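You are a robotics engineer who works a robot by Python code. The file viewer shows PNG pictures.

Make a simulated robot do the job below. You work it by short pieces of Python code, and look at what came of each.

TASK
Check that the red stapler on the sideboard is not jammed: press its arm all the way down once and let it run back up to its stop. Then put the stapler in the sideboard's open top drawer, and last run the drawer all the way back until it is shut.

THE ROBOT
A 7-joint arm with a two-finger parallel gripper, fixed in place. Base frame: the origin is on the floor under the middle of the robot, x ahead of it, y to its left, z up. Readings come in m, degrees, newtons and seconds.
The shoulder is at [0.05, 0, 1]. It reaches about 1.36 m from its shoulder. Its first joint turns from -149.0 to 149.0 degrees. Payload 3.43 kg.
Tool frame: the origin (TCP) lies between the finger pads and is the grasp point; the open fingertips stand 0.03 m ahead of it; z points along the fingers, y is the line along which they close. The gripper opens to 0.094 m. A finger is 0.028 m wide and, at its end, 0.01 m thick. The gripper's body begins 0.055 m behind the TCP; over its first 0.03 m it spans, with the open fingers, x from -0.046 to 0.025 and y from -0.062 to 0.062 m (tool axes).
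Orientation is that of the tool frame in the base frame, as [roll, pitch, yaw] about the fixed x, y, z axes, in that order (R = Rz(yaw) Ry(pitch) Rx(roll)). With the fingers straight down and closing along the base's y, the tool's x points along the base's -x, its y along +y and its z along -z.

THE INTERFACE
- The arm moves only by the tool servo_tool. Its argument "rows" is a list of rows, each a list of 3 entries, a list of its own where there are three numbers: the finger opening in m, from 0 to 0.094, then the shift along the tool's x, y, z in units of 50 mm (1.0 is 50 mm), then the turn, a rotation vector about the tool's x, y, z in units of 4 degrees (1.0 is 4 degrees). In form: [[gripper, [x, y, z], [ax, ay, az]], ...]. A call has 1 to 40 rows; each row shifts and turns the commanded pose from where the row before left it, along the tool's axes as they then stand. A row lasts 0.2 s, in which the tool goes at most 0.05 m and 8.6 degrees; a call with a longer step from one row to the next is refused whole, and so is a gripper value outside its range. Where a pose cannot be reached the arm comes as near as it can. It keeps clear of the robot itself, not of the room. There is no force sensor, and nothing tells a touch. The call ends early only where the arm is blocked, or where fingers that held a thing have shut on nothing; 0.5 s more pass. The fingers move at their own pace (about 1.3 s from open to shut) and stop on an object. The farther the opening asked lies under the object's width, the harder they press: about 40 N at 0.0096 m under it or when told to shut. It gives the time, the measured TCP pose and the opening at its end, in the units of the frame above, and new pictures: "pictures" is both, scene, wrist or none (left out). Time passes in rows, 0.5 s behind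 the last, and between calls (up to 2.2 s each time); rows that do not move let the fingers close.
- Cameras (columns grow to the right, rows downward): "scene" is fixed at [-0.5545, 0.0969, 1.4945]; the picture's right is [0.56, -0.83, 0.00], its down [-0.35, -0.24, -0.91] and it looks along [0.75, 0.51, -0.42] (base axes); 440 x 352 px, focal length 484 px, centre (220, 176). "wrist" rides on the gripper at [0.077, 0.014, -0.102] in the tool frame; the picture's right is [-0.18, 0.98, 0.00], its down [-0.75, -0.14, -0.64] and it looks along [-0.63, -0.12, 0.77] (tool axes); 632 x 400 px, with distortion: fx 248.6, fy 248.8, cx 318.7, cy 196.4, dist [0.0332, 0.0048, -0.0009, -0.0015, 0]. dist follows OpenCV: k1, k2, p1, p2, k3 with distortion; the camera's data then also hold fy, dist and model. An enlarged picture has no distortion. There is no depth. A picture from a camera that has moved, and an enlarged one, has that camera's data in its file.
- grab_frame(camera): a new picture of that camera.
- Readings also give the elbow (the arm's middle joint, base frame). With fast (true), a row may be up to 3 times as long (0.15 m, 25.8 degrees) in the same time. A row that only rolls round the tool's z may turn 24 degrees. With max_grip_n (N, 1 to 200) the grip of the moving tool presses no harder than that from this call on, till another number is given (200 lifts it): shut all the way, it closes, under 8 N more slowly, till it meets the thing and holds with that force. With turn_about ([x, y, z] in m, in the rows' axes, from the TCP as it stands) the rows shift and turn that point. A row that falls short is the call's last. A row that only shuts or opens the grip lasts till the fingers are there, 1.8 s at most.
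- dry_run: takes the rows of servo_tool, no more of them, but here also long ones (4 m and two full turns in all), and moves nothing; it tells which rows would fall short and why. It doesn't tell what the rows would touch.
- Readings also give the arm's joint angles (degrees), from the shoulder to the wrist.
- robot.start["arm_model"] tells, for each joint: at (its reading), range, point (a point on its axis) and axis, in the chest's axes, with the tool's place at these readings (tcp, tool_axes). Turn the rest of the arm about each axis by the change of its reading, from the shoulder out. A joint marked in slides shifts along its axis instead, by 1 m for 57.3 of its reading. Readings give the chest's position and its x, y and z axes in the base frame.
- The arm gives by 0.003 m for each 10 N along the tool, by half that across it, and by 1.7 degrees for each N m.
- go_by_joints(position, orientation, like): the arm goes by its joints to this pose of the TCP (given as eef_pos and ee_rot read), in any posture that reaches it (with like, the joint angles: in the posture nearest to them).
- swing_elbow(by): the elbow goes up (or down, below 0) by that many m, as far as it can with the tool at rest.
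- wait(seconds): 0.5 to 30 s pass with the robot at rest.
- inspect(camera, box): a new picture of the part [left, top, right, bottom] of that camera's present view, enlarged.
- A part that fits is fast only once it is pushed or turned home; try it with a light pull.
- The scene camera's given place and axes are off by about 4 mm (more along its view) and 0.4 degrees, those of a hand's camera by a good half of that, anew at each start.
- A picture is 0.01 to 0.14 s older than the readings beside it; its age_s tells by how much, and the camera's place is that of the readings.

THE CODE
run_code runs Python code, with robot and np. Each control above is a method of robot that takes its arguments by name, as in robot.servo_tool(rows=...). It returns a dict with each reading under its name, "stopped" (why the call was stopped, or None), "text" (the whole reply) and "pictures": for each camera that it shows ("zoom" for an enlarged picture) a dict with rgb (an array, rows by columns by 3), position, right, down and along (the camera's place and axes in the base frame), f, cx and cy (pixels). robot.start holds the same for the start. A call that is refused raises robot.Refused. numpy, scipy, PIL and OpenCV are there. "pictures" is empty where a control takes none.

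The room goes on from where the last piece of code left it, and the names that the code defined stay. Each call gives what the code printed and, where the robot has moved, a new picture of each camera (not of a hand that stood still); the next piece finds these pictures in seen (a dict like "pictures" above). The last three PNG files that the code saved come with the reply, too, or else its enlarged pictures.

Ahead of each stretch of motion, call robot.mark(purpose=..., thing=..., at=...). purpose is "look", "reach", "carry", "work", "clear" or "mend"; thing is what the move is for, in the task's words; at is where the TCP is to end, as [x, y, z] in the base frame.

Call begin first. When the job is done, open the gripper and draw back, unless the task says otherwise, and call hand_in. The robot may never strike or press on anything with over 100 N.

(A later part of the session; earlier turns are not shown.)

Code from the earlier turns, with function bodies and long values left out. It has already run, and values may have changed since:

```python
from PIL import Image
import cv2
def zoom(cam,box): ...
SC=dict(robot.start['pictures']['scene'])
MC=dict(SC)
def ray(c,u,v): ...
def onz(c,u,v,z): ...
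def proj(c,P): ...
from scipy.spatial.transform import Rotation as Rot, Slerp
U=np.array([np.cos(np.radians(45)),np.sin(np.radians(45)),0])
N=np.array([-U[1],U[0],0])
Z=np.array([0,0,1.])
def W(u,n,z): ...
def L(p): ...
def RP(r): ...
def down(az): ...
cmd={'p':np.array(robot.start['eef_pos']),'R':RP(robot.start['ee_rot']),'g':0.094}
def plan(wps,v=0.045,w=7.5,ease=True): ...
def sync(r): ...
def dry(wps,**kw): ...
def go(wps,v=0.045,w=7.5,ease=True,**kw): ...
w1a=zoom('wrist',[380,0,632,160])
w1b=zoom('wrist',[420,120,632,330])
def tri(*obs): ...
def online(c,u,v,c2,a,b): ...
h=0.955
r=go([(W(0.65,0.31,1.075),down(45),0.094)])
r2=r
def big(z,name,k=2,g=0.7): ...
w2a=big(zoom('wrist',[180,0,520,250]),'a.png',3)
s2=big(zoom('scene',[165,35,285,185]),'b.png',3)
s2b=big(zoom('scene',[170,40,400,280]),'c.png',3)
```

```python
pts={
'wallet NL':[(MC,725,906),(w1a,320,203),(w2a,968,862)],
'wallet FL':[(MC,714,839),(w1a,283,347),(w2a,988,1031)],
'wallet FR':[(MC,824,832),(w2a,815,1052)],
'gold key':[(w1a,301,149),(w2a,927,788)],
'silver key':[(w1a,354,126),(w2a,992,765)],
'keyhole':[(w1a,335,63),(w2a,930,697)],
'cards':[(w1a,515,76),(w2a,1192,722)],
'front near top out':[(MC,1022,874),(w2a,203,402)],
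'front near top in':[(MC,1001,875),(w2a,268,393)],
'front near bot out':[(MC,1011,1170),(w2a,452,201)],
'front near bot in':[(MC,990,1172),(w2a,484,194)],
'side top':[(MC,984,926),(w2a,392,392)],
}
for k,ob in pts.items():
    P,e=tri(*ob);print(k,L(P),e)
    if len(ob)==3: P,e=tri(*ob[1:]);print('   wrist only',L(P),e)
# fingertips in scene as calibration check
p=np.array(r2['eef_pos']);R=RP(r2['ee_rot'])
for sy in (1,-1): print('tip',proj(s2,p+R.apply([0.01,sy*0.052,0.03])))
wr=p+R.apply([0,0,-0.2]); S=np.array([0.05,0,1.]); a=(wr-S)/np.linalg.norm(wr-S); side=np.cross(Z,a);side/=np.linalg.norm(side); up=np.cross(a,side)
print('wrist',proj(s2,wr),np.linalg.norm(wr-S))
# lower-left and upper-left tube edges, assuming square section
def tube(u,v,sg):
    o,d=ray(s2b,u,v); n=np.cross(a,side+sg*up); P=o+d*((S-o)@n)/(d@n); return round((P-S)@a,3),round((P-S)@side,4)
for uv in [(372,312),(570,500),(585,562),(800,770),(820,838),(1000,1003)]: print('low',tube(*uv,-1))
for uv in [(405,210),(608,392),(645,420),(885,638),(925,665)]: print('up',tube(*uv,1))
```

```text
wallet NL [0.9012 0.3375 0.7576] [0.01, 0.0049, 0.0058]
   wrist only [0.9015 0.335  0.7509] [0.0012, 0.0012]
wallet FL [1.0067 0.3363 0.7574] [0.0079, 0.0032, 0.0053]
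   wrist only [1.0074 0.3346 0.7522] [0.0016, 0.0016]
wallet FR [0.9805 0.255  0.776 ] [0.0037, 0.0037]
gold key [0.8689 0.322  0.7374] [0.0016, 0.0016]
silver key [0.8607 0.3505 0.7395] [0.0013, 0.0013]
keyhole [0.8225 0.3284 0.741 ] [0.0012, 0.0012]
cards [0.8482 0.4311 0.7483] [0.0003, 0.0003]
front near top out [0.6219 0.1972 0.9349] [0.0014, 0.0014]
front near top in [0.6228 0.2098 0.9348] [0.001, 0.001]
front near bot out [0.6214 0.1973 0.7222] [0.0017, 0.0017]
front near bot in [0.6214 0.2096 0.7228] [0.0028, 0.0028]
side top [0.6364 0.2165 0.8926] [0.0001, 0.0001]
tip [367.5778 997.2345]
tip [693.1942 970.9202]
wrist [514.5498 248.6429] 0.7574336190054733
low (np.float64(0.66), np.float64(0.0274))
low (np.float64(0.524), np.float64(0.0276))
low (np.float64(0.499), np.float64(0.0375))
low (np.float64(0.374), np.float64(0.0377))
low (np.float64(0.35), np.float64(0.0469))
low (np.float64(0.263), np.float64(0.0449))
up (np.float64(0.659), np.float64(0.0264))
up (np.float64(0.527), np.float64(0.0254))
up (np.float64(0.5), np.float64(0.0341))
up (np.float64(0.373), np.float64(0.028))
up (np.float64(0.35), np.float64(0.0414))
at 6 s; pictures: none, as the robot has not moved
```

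```python
def projv(c,P):
    q=P-np.array(c['position']); zc=q@c['along']; x=q@c['right']/zc; y=q@c['down']/zc
    if 'dist' in c and c['dist'] is not None:
        k1,k2,p1,p2,k3=c['dist']; r2=x*x+y*y; k=1+k1*r2+k2*r2*r2
        x,y=x*k+2*p1*x*y+p2*(r2+2*x*x), y*k+p1*(r2+2*y*y)+2*p2*x*y
    return c['cx']+c['f']*x,c['cy']+c.get('fy',c['f'])*y
def ortho(c,z,ur,nr,res=0.0005,grid=0.05,g=1):
    us=np.arange(ur[1],ur[0],-res); ns=np.arange(nr[1],nr[0],-res)
    P=us[:,None,None]*U+ns[None,:,None]*N+z*Z
    x,y=projv(c,P); im=cv2.remap(c['rgb'],(x-.5).astype(np.float32),(y-.5).astype(np.float32),cv2.INTER_CUBIC)
    im=(255*(im/255.)**g).astype(np.uint8)
    for u in np.arange(np.ceil(ur[0]/grid)*grid,ur[1],grid):
        j=int((ur[1]-u)/res); cv2.line(im,(0,j),(im.shape[1],j),(255,255,0),1); cv2.putText(im,'%.2f'%u,(2,j-2),0,0.45,(255,255,0))
    for n in np.arange(np.ceil(nr[0]/grid)*grid,nr[1],grid):
        i=int((nr[1]-n)/res); cv2.line(im,(i,0),(i,im.shape[0]),(255,255,0),1); cv2.putText(im,'%.2f'%n,(i+2,12),0,0.45,(255,255,0))
    return im
Image.fromarray(np.hstack([ortho(w2a,0.736,(0.6,1.1),(0.18,0.58)),ortho(w1a,0.736,(0.6,1.1),(0.18,0.58),g=.7)])).save('a.png')
```

```text
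at 6 s; pictures: a.png
```

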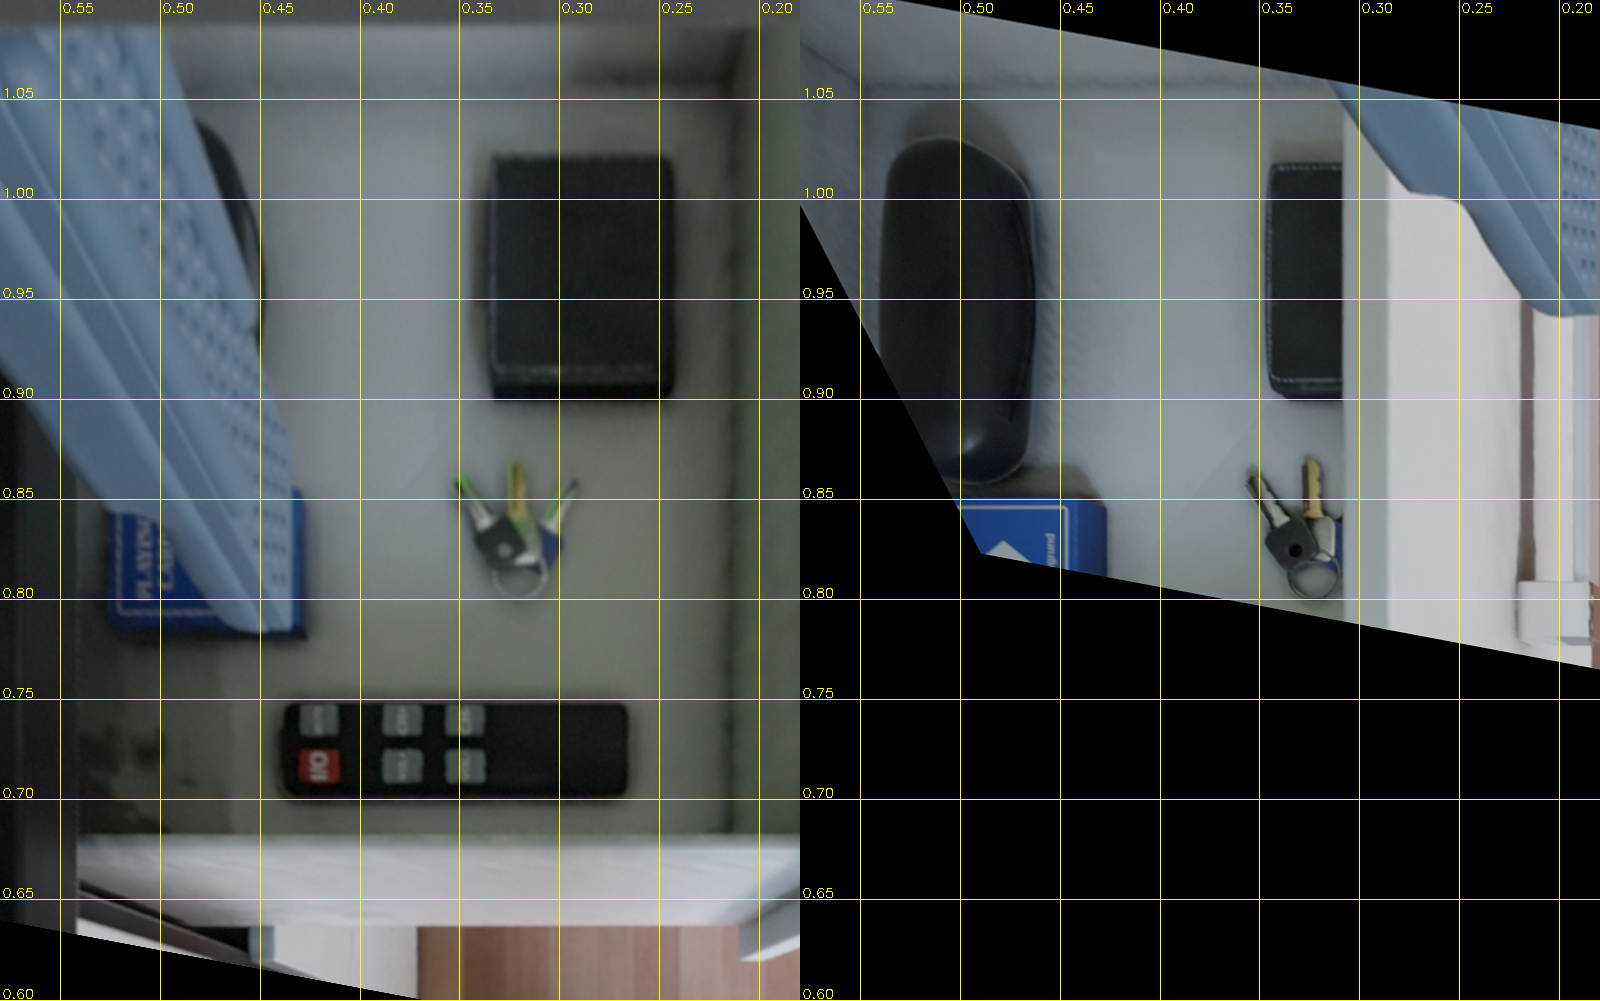

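```python
for z in (1.06,1.07,1.08,1.09):
    print(z); dry([(W(0.505,0.41,z),down(45),0.0),(W(0.48,0.48,z),down(45),0.0)])
```

```text
1.06
7 every row is in reach
1.07
7 every row is in reach
1.08
7 every row is in reach
1.09
7 every row is in reach
at 6 s; pictures: scene, wrist
```

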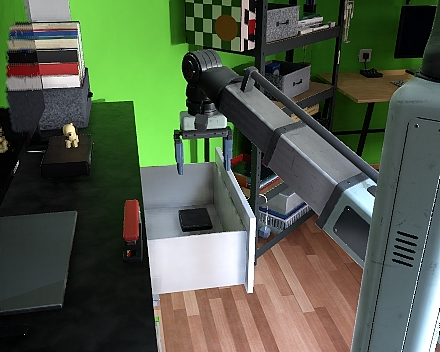

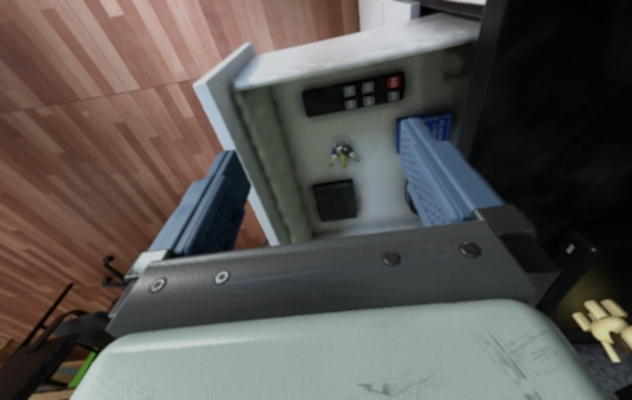

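```python
robot.mark(purpose='reach',thing='red stapler',at=W(0.48,0.48,1.065).tolist())
r=go([(W(0.505,0.415,1.08),down(45),0.0)],v=0.03); r3=r
```

```text
time: 8.2
eef_pos: [0.0648, 0.6502, 1.0823]
ee_rot: [-179.9, 0.0, -135.1]
width: 0.0001
joint angles: [-88.7, 113.4, 6.0, 6.0, -0.1, -113.6, 43.8]
elbow: [0.0645, 0.5612, 1.2416]
joints allow a turn about the tool's z of: [120.0, -20.0]

stopped None | cmd [0.0636 0.6505 1.08  ] L [0.505 0.415 1.08 ] | meas-cmd (u,n,z) [ 0.0006 -0.0011  0.0023]
at 8 s; pictures: scene, wrist
```

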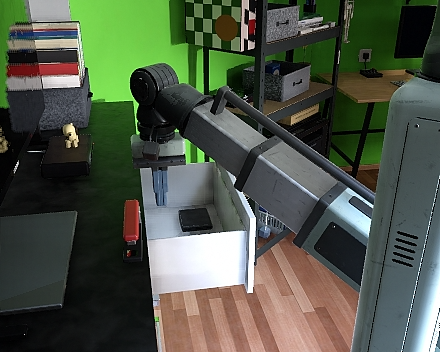

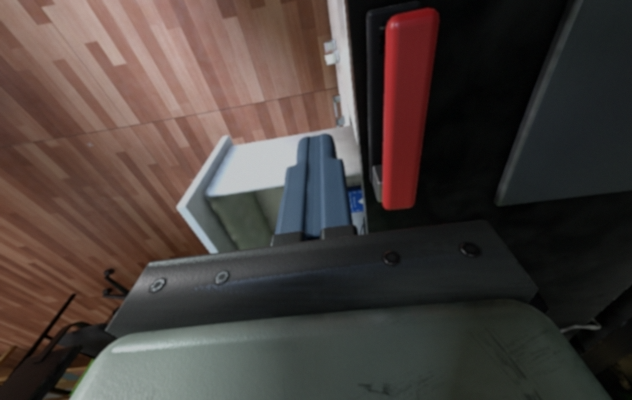

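```python
w3=seen['wrist']
w3a=big(zoom('wrist',[280,0,520,240]),'a.png',3,0.55)
s3=big(zoom('scene',[110,185,180,270]),'b.png',3,0.55)
w3b=big(zoom('wrist',[160,0,380,260]),'c.png',3,0.8)
```

```text
at 8 s; pictures: a.png, b.png, c.png
```

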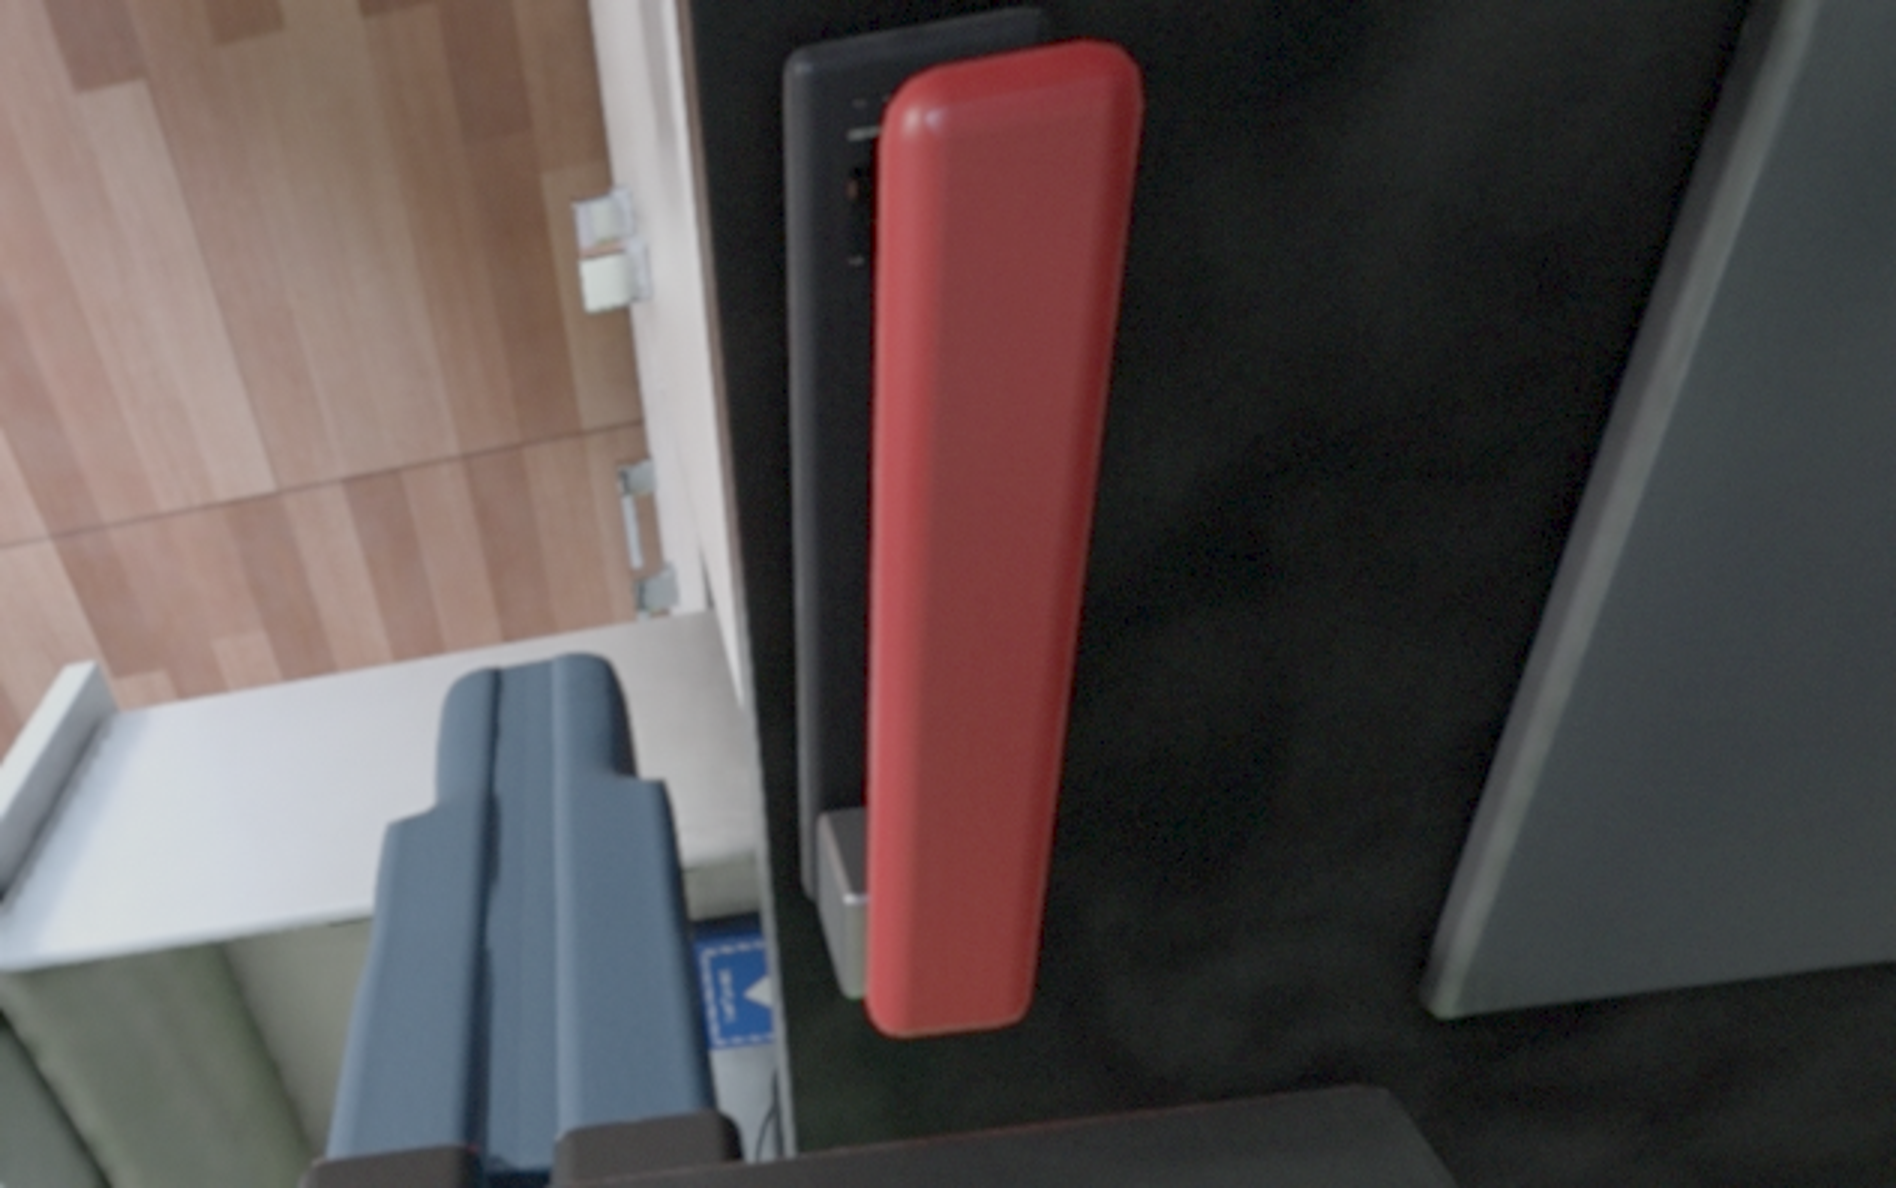

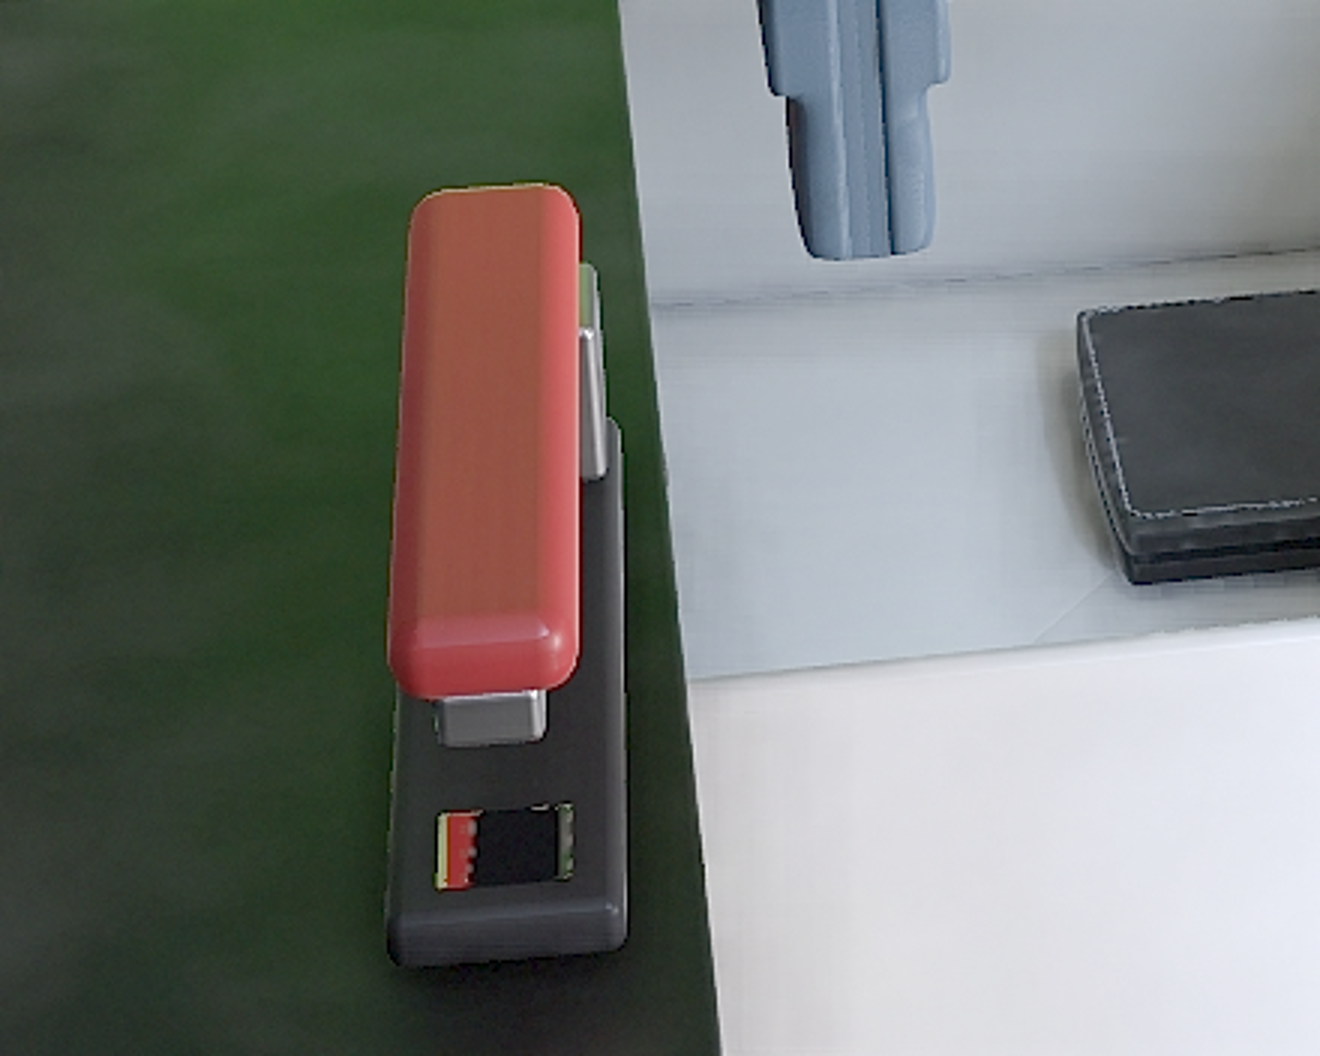

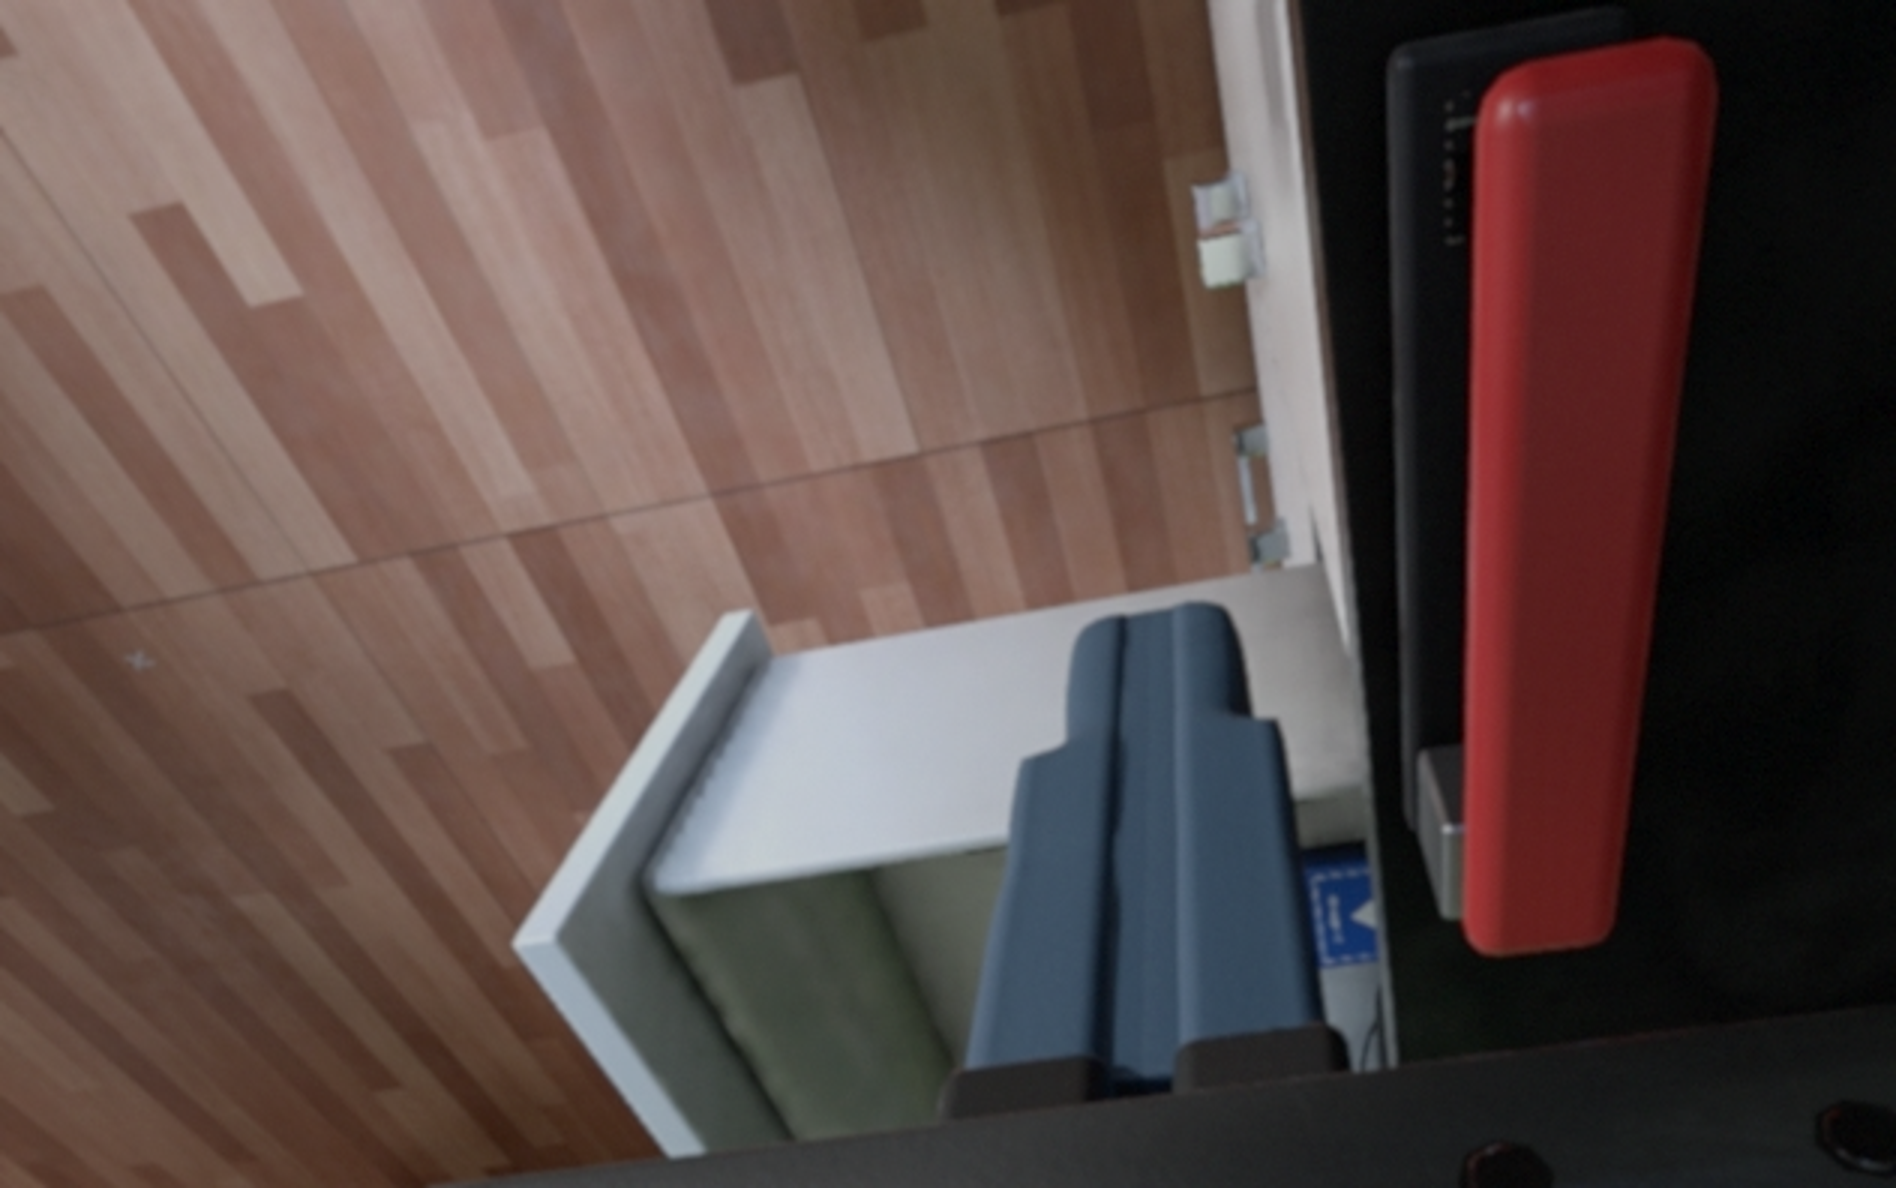

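```python
from scipy.optimize import least_squares
pts.pop('wallet FR',None); pts.pop('side top',None)
pts['front near top out']=pts['front near top out'][:2]+[(w3b,512,944)]
pts['front near top in']=pts['front near top in'][:2]+[(w3b,556,939)]
pts['front near bot out']=pts['front near bot out'][:2]+[(w3b,723,614)]
pts['front near bot in']=pts['front near bot in'][:2]+[(w3b,751,610)]
pts.update({
'nose top R':[(s3,538,615),(w3a,945,116)],
'nose top L':[(s3,422,622),(w3a,1108,84)],
'rear top R':[(s3,545,187),(w3a,900,1033)],
'rear top L':[(s3,440,193),(w3a,1012,1022)],
'brk top front':[(s3,592,331),(w3a,848,901)],
'brk top rear':[(s3,593,263),(w3a,848,998)],
'brk bot front':[(s3,605,476),(w3a,820,815)],
'base front R':[(s3,614,908),(w3a,800,66)],
'laptop':[(MC,305,845),(w3a,1445,1016)],
})
def iswrist(c): return np.linalg.norm(np.array(c['position'])-SC['position'])>0.01
def corr(c,x=None):
    x=CAL if x is None else x
    q=x[6:12] if iswrist(c) else x[:6]
    B=np.array([c['right'],c['down'],c['along']]).T; B2=B@Rot.from_rotvec(q[3:]).as_matrix()
    d=dict(c); d.update(position=np.array(c['position'])+B@q[:3],right=B2[:,0],down=B2[:,1],along=B2[:,2]); return d
def tool(r,q): return np.array(r['eef_pos'])+RP(r['ee_rot']).apply(q)
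keys=list(pts)
def res(x):
    out=[x[:3]/np.array([.004,.004,.006]),x[3:6]/np.radians(.4),x[6:9]/0.0025,x[9:12]/np.radians(.25)]
    for i,k in enumerate(keys):
        P=x[16+3*i:19+3*i]
        for c,u,v in pts[k]:
            out.append((proj(corr(c,x),P)-[u,v])/c['f']/(0.003 if iswrist(c) else 0.0008))
    x0,xs,ys,zs=x[12:16]
    for c,rr,q,uv in [(w3a,r3,[x0,0,.03],(527,664)),(s3,r3,[x0,0,.03],(868,257)),(w3a,r3,[xs,ys,zs],(665,782)),(s3,r3,[xs,ys,zs],(773,95)),(w3a,r3,[xs,-ys,zs],(388,826)),(s3,r3,[xs,-ys,zs],(948,80)),(s2,r2,[x0,.047,.03],(365,980)),(s2,r2,[x0,-.047,.03],(667,956))]:
        out.append((proj(corr(c,x),tool(rr,q))-uv)/c['f']/(0.003 if iswrist(c) else 0.0008))
    out.append([(x0-.011)/.004,(xs-.014)/.001])
    return np.concatenate(out)
x0=np.concatenate([np.zeros(12),[.01,.014,.014,0]]+[tri(*pts[k])[0] for k in keys])
sol=least_squares(res,x0,loss='soft_l1'); CAL=sol.x[:12]
print(sol.cost,CAL[:3],np.degrees(CAL[3:6]),CAL[6:9],np.degrees(CAL[9:12]),sol.x[12:16])
def tric(*ob): return tri(*[(corr(c),u,v) for c,u,v in ob])
for i,k in enumerate(keys): print(k,L(sol.x[16+3*i:19+3*i]),tric(*pts[k])[1],'raw',L(tri(*pts[k])[0]))
def onu(c,u,v,uu):
    o,d=ray(corr(c),u,v); return L(o+d*(uu-o@U)/(d@U))
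def onn(c,u,v,nn):
    o,d=ray(corr(c),u,v); return L(o+d*(nn-o@N)/(d@N))
```

```text
11.369024526608996 [ 0.0014 -0.0016  0.0043] [-0.4232  0.2045 -0.2288] [-0.001  -0.0018  0.0005] [-0.0559  0.1843 -0.0882] [0.0138 0.0138 0.0132 0.0011]
wallet NL [0.9005 0.3358 0.7523] [0.0031, 0.0013, 0.0023] raw [0.9012 0.3375 0.7576]
wallet FL [1.0053 0.3348 0.7529] [0.0005, 0.0012, 0.0015] raw [1.0067 0.3363 0.7574]
gold key [0.8679 0.3226 0.7366] [0.0012, 0.0012] raw [0.8689 0.322  0.7374]
silver key [0.8595 0.351  0.7386] [0.0009, 0.0009] raw [0.8607 0.3505 0.7395]
keyhole [0.8215 0.3288 0.74  ] [0.0008, 0.0008] raw [0.8225 0.3284 0.741 ]
cards [0.8465 0.4313 0.7475] [0.0001, 0.0001] raw [0.8482 0.4311 0.7483]
front near top out [0.6231 0.1917 0.9262] [0.0004, 0.0002, 0.0003] raw [0.6208 0.197  0.9346]
front near top in [0.624  0.2047 0.9257] [0.0004, 0.0003, 0.0004] raw [0.6219 0.2097 0.9341]
front near bot out [0.622  0.1917 0.7119] [0.0005, 0.0012, 0.0009] raw [0.6199 0.1969 0.7233]
front near bot in [0.6221 0.2046 0.7124] [0.0005, 0.0002, 0.0006] raw [0.6201 0.2093 0.7236]
nose top R [0.4536 0.467  1.0176] [0.0003, 0.0003] raw [0.4546 0.4697 1.0228]
nose top L [0.4538 0.4839 1.0182] [0.0003, 0.0003] raw [0.4552 0.4866 1.0228]
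rear top R [0.5914 0.4617 1.0164] [0.0003, 0.0003] raw [0.5876 0.464  1.0246]
rear top L [0.5901 0.4801 1.0182] [0.0006, 0.0006] raw [0.5893 0.4822 1.0241]
brk top front [0.5749 0.4562 0.9974] [0.0001, 0.0001] raw [0.5713 0.4585 1.006 ]
brk top rear [0.5984 0.4553 0.9976] [0.0002, 0.0002] raw [0.5935 0.4575 1.0069]
brk bot front [0.5743 0.4557 0.9695] [0.0, 0.0] raw [0.5711 0.4582 0.9783]
base front R [0.4515 0.4593 0.9661] [0.0003, 0.0003] raw [0.4524 0.4621 0.9718]
laptop [0.6555 0.5932 0.9678] [0.0003, 0.0003] raw [0.6617 0.5977 0.9692]
at 8 s; pictures: none, as the robot has not moved
```

```python
for uu in (0.450,0.454,0.458,0.462): print(uu,'mag bottom',onu(s3,495,743,uu),'red bottom',onu(s3,480,694,uu),'base bottom',onu(s3,510,957,uu))
for uv in [(437,889),(572,877),(437,815),(572,804)]: print('anvil',L(onz(corr(s3),*uv,0.9695)))
for uv in [(850,135),(850,262)]: print('anvil w',L(onz(corr(w3a),*uv,0.9695)))
for uv in [(388,930),(628,915),(620,425)]: print('base',L(onz(corr(s3),*uv,0.965)))
for uv in [(785,70),(1040,15),(805,885)]: print('base w',L(onz(corr(w3a),*uv,0.962)))
for uv in [(388,640),(579,640),(410,215),(579,210)]: print('red',L(onz(corr(s3),*uv,1.012)))
for uv in [(692,0),(755,740),(797,1150)]: print('edge',L(online(corr(w3a),*uv,corr(w2a),(1680,0),(1525,760))),L(online(corr(w3a),*uv,corr(MC),(533,404),(632,1408))))
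for uv in [(1680,0),(1525,760)]: print('edge2',L(online(corr(w2a),*uv,corr(MC),(533,404),(632,1408))))
for uv in [(1585,0),(1465,680)]: print('edge low',onn(w2a,*uv,0.446))
for uv in [(1240,25),(1280,15)]: print('lower front',onu(w2a,*uv,0.622))
```

```text
0.45 mag bottom [0.45   0.4751 0.9986] red bottom [0.45   0.4767 1.0074] base bottom [0.45   0.4756 0.9604]
0.454 mag bottom [0.454  0.4752 0.9961] red bottom [0.454  0.4768 1.0049] base bottom [0.454  0.4757 0.9576]
0.458 mag bottom [0.458  0.4753 0.9935] red bottom [0.458  0.4769 1.0023] base bottom [0.458  0.4758 0.9548]
0.462 mag bottom [0.462  0.4754 0.9909] red bottom [0.462  0.477  0.9998] base bottom [0.462  0.4759 0.9521]
anvil [0.4566 0.4857 0.9695]
anvil [0.4561 0.4656 0.9695]
anvil [0.4766 0.4854 0.9695]
anvil [0.4759 0.4649 0.9695]
anvil w [0.4604 0.4652 0.9695]
anvil w [0.4765 0.4647 0.9695]
base [0.4537 0.4934 0.965 ]
base [0.4511 0.4577 0.965 ]
base [0.599  0.4525 0.965 ]
base w [0.452  0.4576 0.962 ]
base w [0.4522 0.4929 0.962 ]
base w [0.5968 0.4527 0.962 ]
red [0.46   0.4896 1.012 ]
red [0.4549 0.4617 1.012 ]
red [0.5941 0.4848 1.012 ]
red [0.5909 0.4568 1.012 ]
edge [0.4425 0.4468 0.946 ] [0.4418 0.4457 0.9589]
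edge [0.5645 0.4456 0.9535] [0.5647 0.4456 0.9531]
edge [0.6873 0.4466 0.9571] [0.6784 0.4459 0.965 ]
edge2 [0.6047 0.4457 0.9551]
edge2 [0.7323 0.4458 0.9605]
edge low [0.6059 0.446  0.9271]
edge low [0.7305 0.446  0.9294]
lower front [0.622  0.4504 0.7089]
lower front [0.622  0.4633 0.7062]
at 8 s; pictures: none, as the robot has not moved
```

```python
cmd['p']=np.array(r3['eef_pos']); cmd['R']=RP([-179.85,0.05,-135.1])
AZ=43.1
robot.mark(purpose='reach',thing='red stapler',at=W(0.465,0.4752,1.054).tolist())
r=go([(W(0.468,0.470,1.066),down(AZ),0.0),(W(0.465,0.4752,1.054),down(AZ),0.0)],v=0.02)
s4=big(zoom('scene',[105,185,165,270]),'a.png',2,0.55)
robot.mark(purpose='work',thing="red stapler's arm",at=W(0.465,0.4752,1.026).tolist())
r=go([(W(0.465,0.4752,1.020),down(AZ),0.0)],v=0.005); r5=r
s5=big(zoom('scene',[105,205,165,270]),'b.png',3,0.55)
w5=big(zoom('wrist',[230,60,400,260]),'c.png',2,0.55)
```

```text
time: 9.7
eef_pos: [-0.0073, 0.6657, 1.053]
ee_rot: [179.8, -0.5, -136.6]
width: 0.0001
joint angles: [-94.7, 110.8, 6.2, 6.2, 0.5, -110.9, 51.6]
elbow: [0.0012, 0.575, 1.2199]
joints allow a turn about the tool's z of: [120.0, -220.0]

stopped None | cmd [-0.0072  0.6648  1.054 ] L [0.465  0.4752 1.054 ] | meas-cmd (u,n,z) [ 0.0006  0.0007 -0.001 ]
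time: 11.8
eef_pos: [-0.0077, 0.6639, 1.0286]
ee_rot: [179.6, -0.4, -136.6]
width: 0.0001
joint angles: [-94.8, 108.8, 5.9, 5.9, 0.6, -108.7, 51.5]
elbow: [0.0031, 0.5718, 1.1959]
joints allow a turn about the tool's z of: [120.0, -220.0]

stopped None | cmd [-0.0072  0.6648  1.02  ] L [0.465  0.4752 1.02  ] | meas-cmd (u,n,z) [-0.001  -0.0003  0.0086]
at 12 s; pictures: scene, wrist, a.png, b.png, c.png
```

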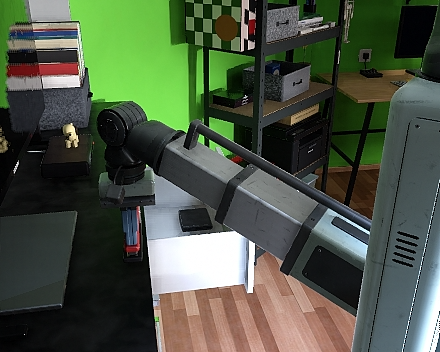

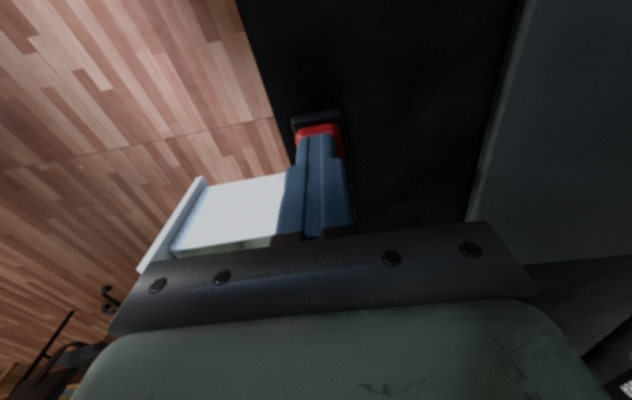

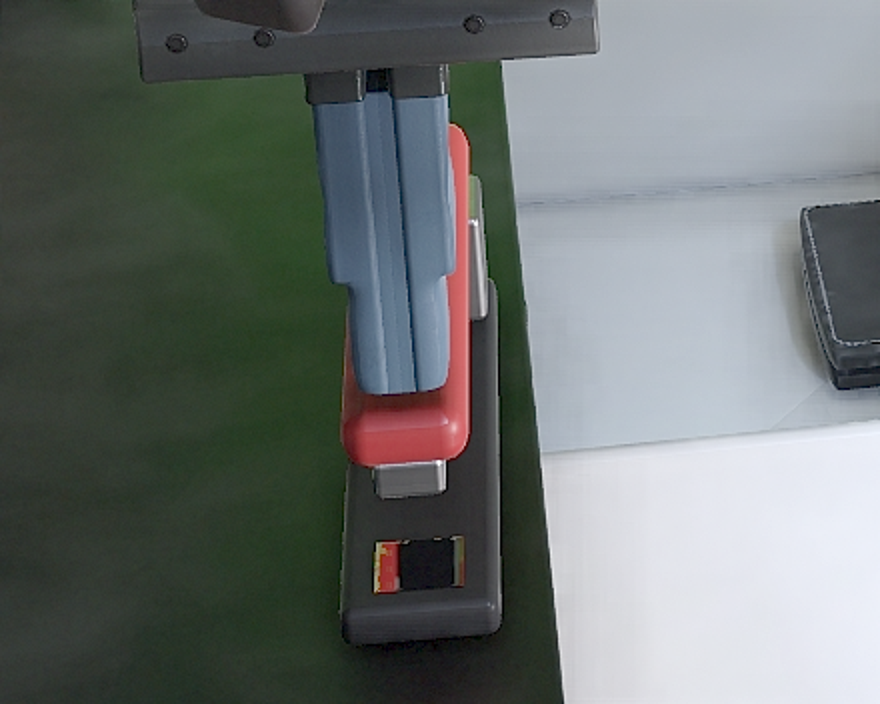

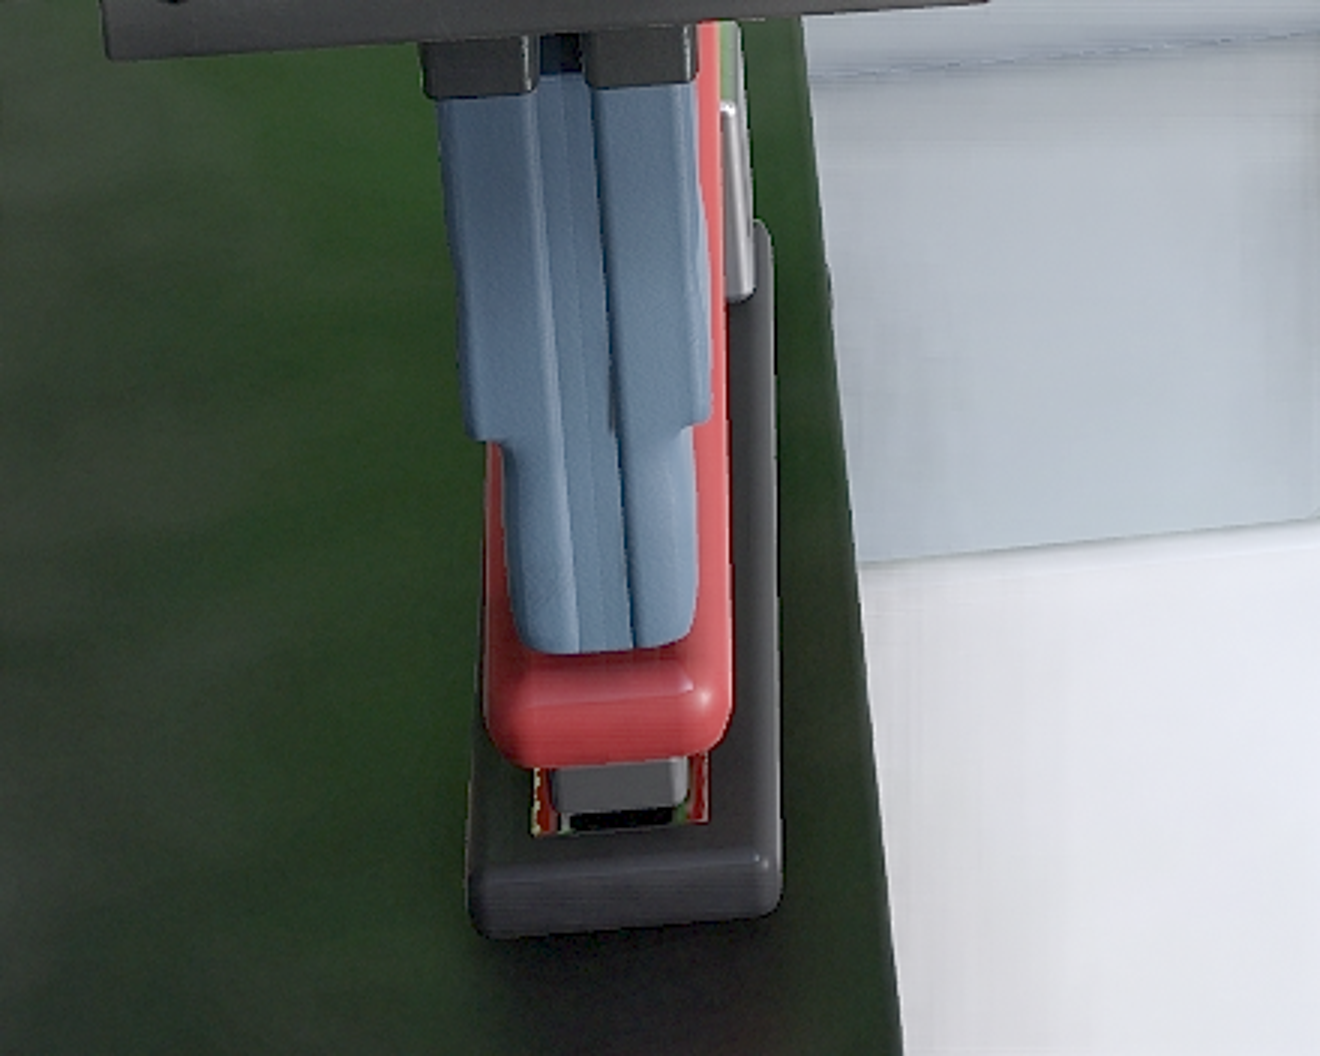

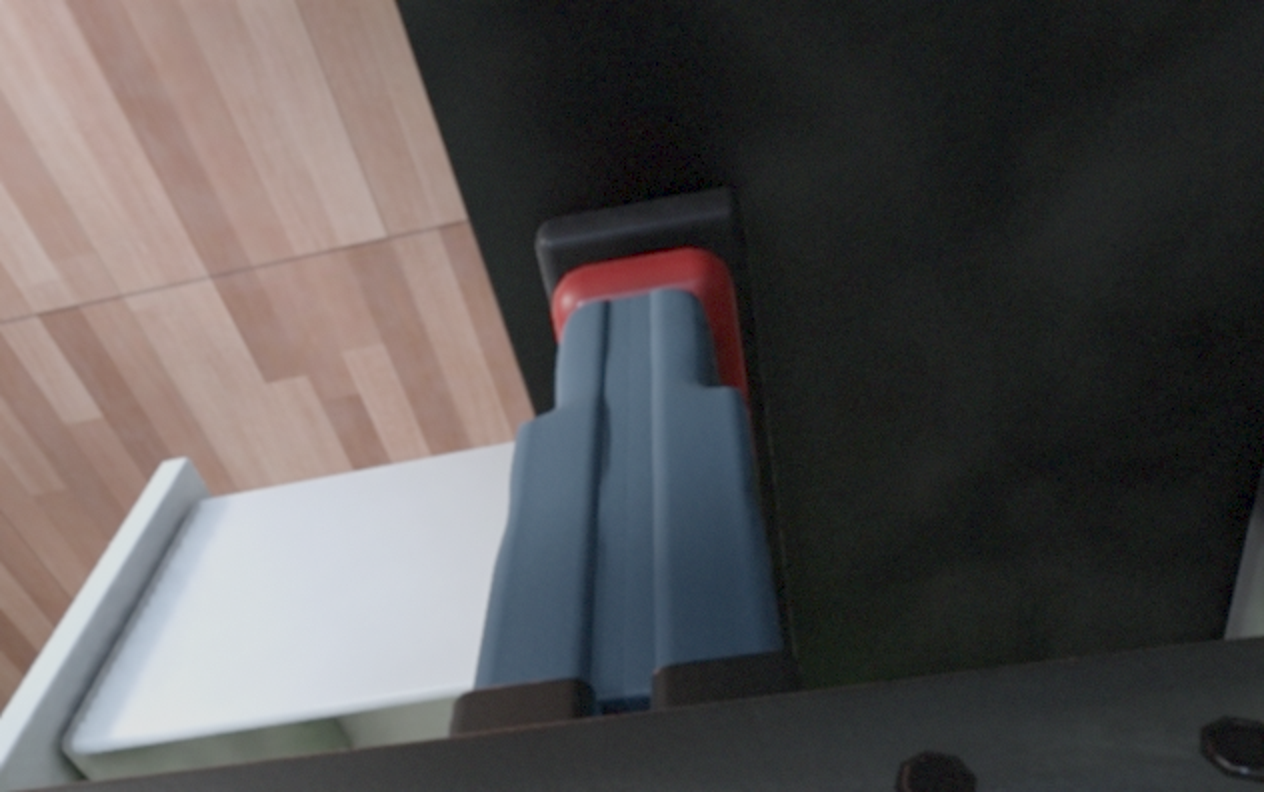

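```python
r=go([(W(0.465,0.4752,1.015),down(AZ),0.0)],v=0.003,ease=False); r6=r
s6=big(zoom('scene',[105,205,165,270]),'b.png',3,0.55)
def redlow(c,x0,x1):
    a=c['rgb'].astype(int)[:,x0:x1].mean(1); m=(a[:,0]-a[:,1]>35); return np.where(m[:800])[0].max()
print(redlow(s5,590,640),redlow(s6,590,640))
print(onu(s6,620,812,0.457))
```

```text
time: 12.6
eef_pos: [-0.0076, 0.6639, 1.0269]
ee_rot: [179.6, 0.0, -136.8]
width: 0.0001
joint angles: [-94.9, 108.7, 5.9, 5.9, 0.2, -108.5, 51.8]
elbow: [0.0004, 0.5707, 1.192]
joints allow a turn about the tool's z of: [120.0, -220.0]

stopped None | cmd [-0.0072  0.6648  1.015 ] L [0.465  0.4752 1.015 ] | meas-cmd (u,n,z) [-0.0009 -0.0004  0.0119]
763 774
[0.457  0.4754 0.9715]
at 13 s; pictures: scene, wrist, b.png
```

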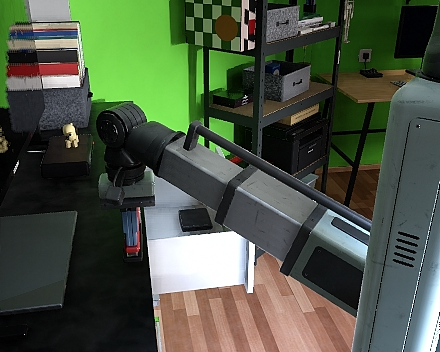

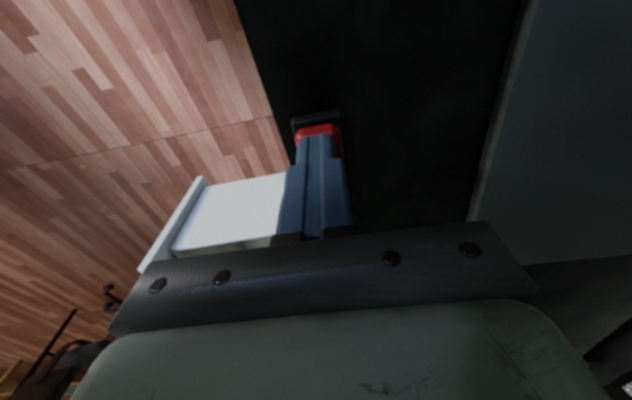

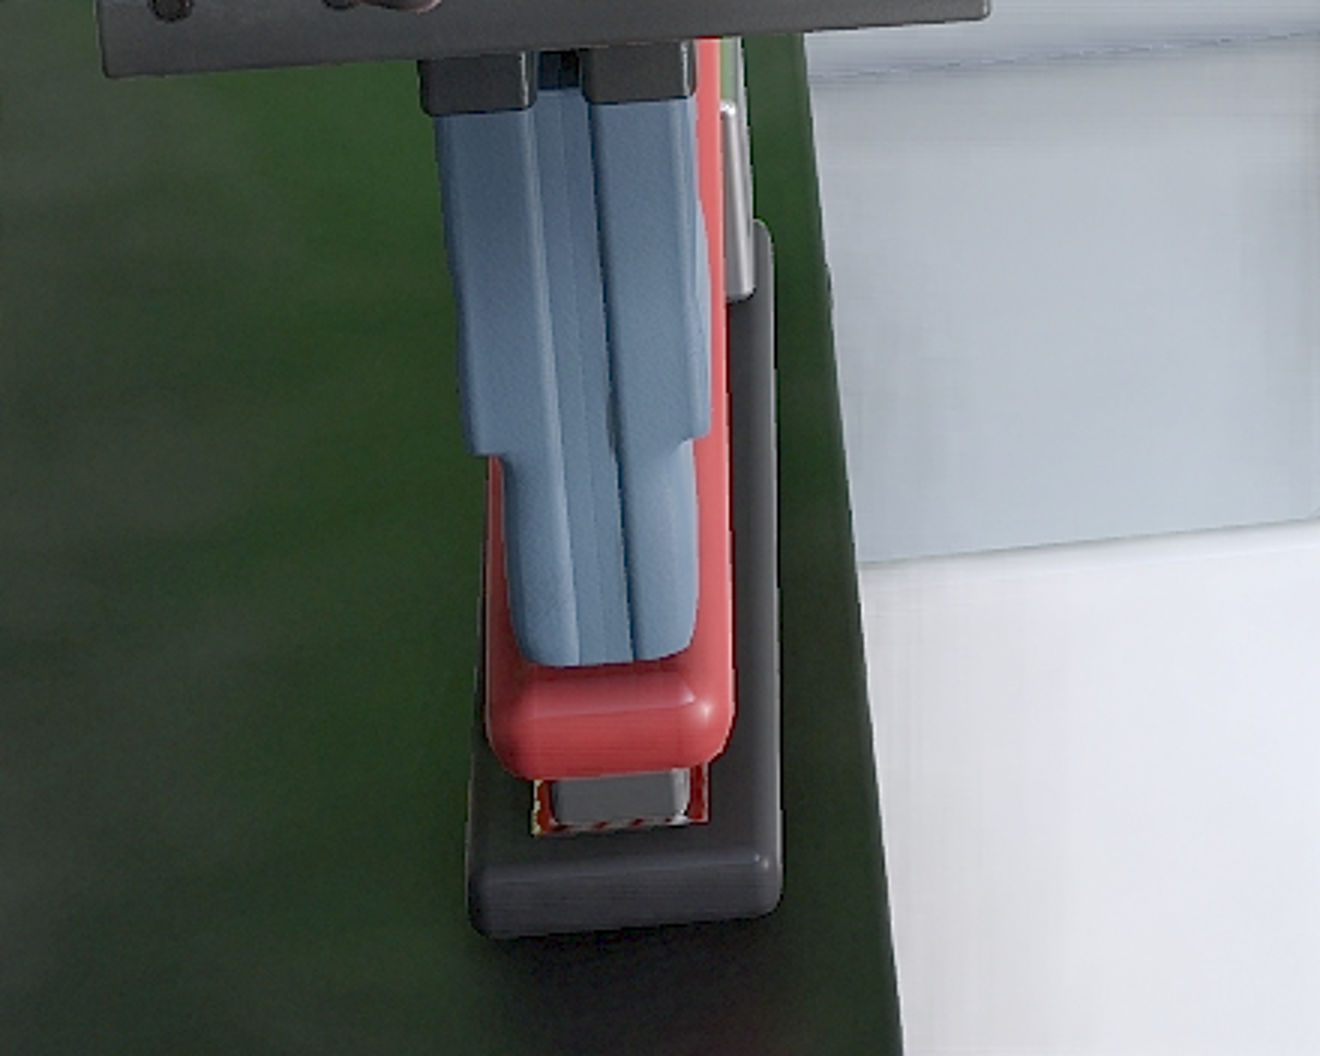

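```python
r=go([(W(0.465,0.4752,1.0115),down(AZ),0.0)],v=0.004,ease=False); r7=r
s7=big(zoom('scene',[105,205,165,270]),'b.png',3,0.55)
print(redlow(s6,590,640),redlow(s7,590,640))
```

```text
time: 13.0
eef_pos: [-0.0077, 0.6639, 1.0268]
ee_rot: [179.8, 0.2, -137.0]
width: 0.0001
joint angles: [-95.0, 108.7, 5.8, 5.8, 0.0, -108.4, 51.9]
elbow: [0.0004, 0.5707, 1.192]
joints allow a turn about the tool's z of: [120.0, -220.0]

stopped None | cmd [-0.0072  0.6648  1.0115] L [0.465  0.4752 1.0115] | meas-cmd (u,n,z) [-0.001  -0.0003  0.0153]
774 774
at 13 s; pictures: scene, wrist, b.png
```

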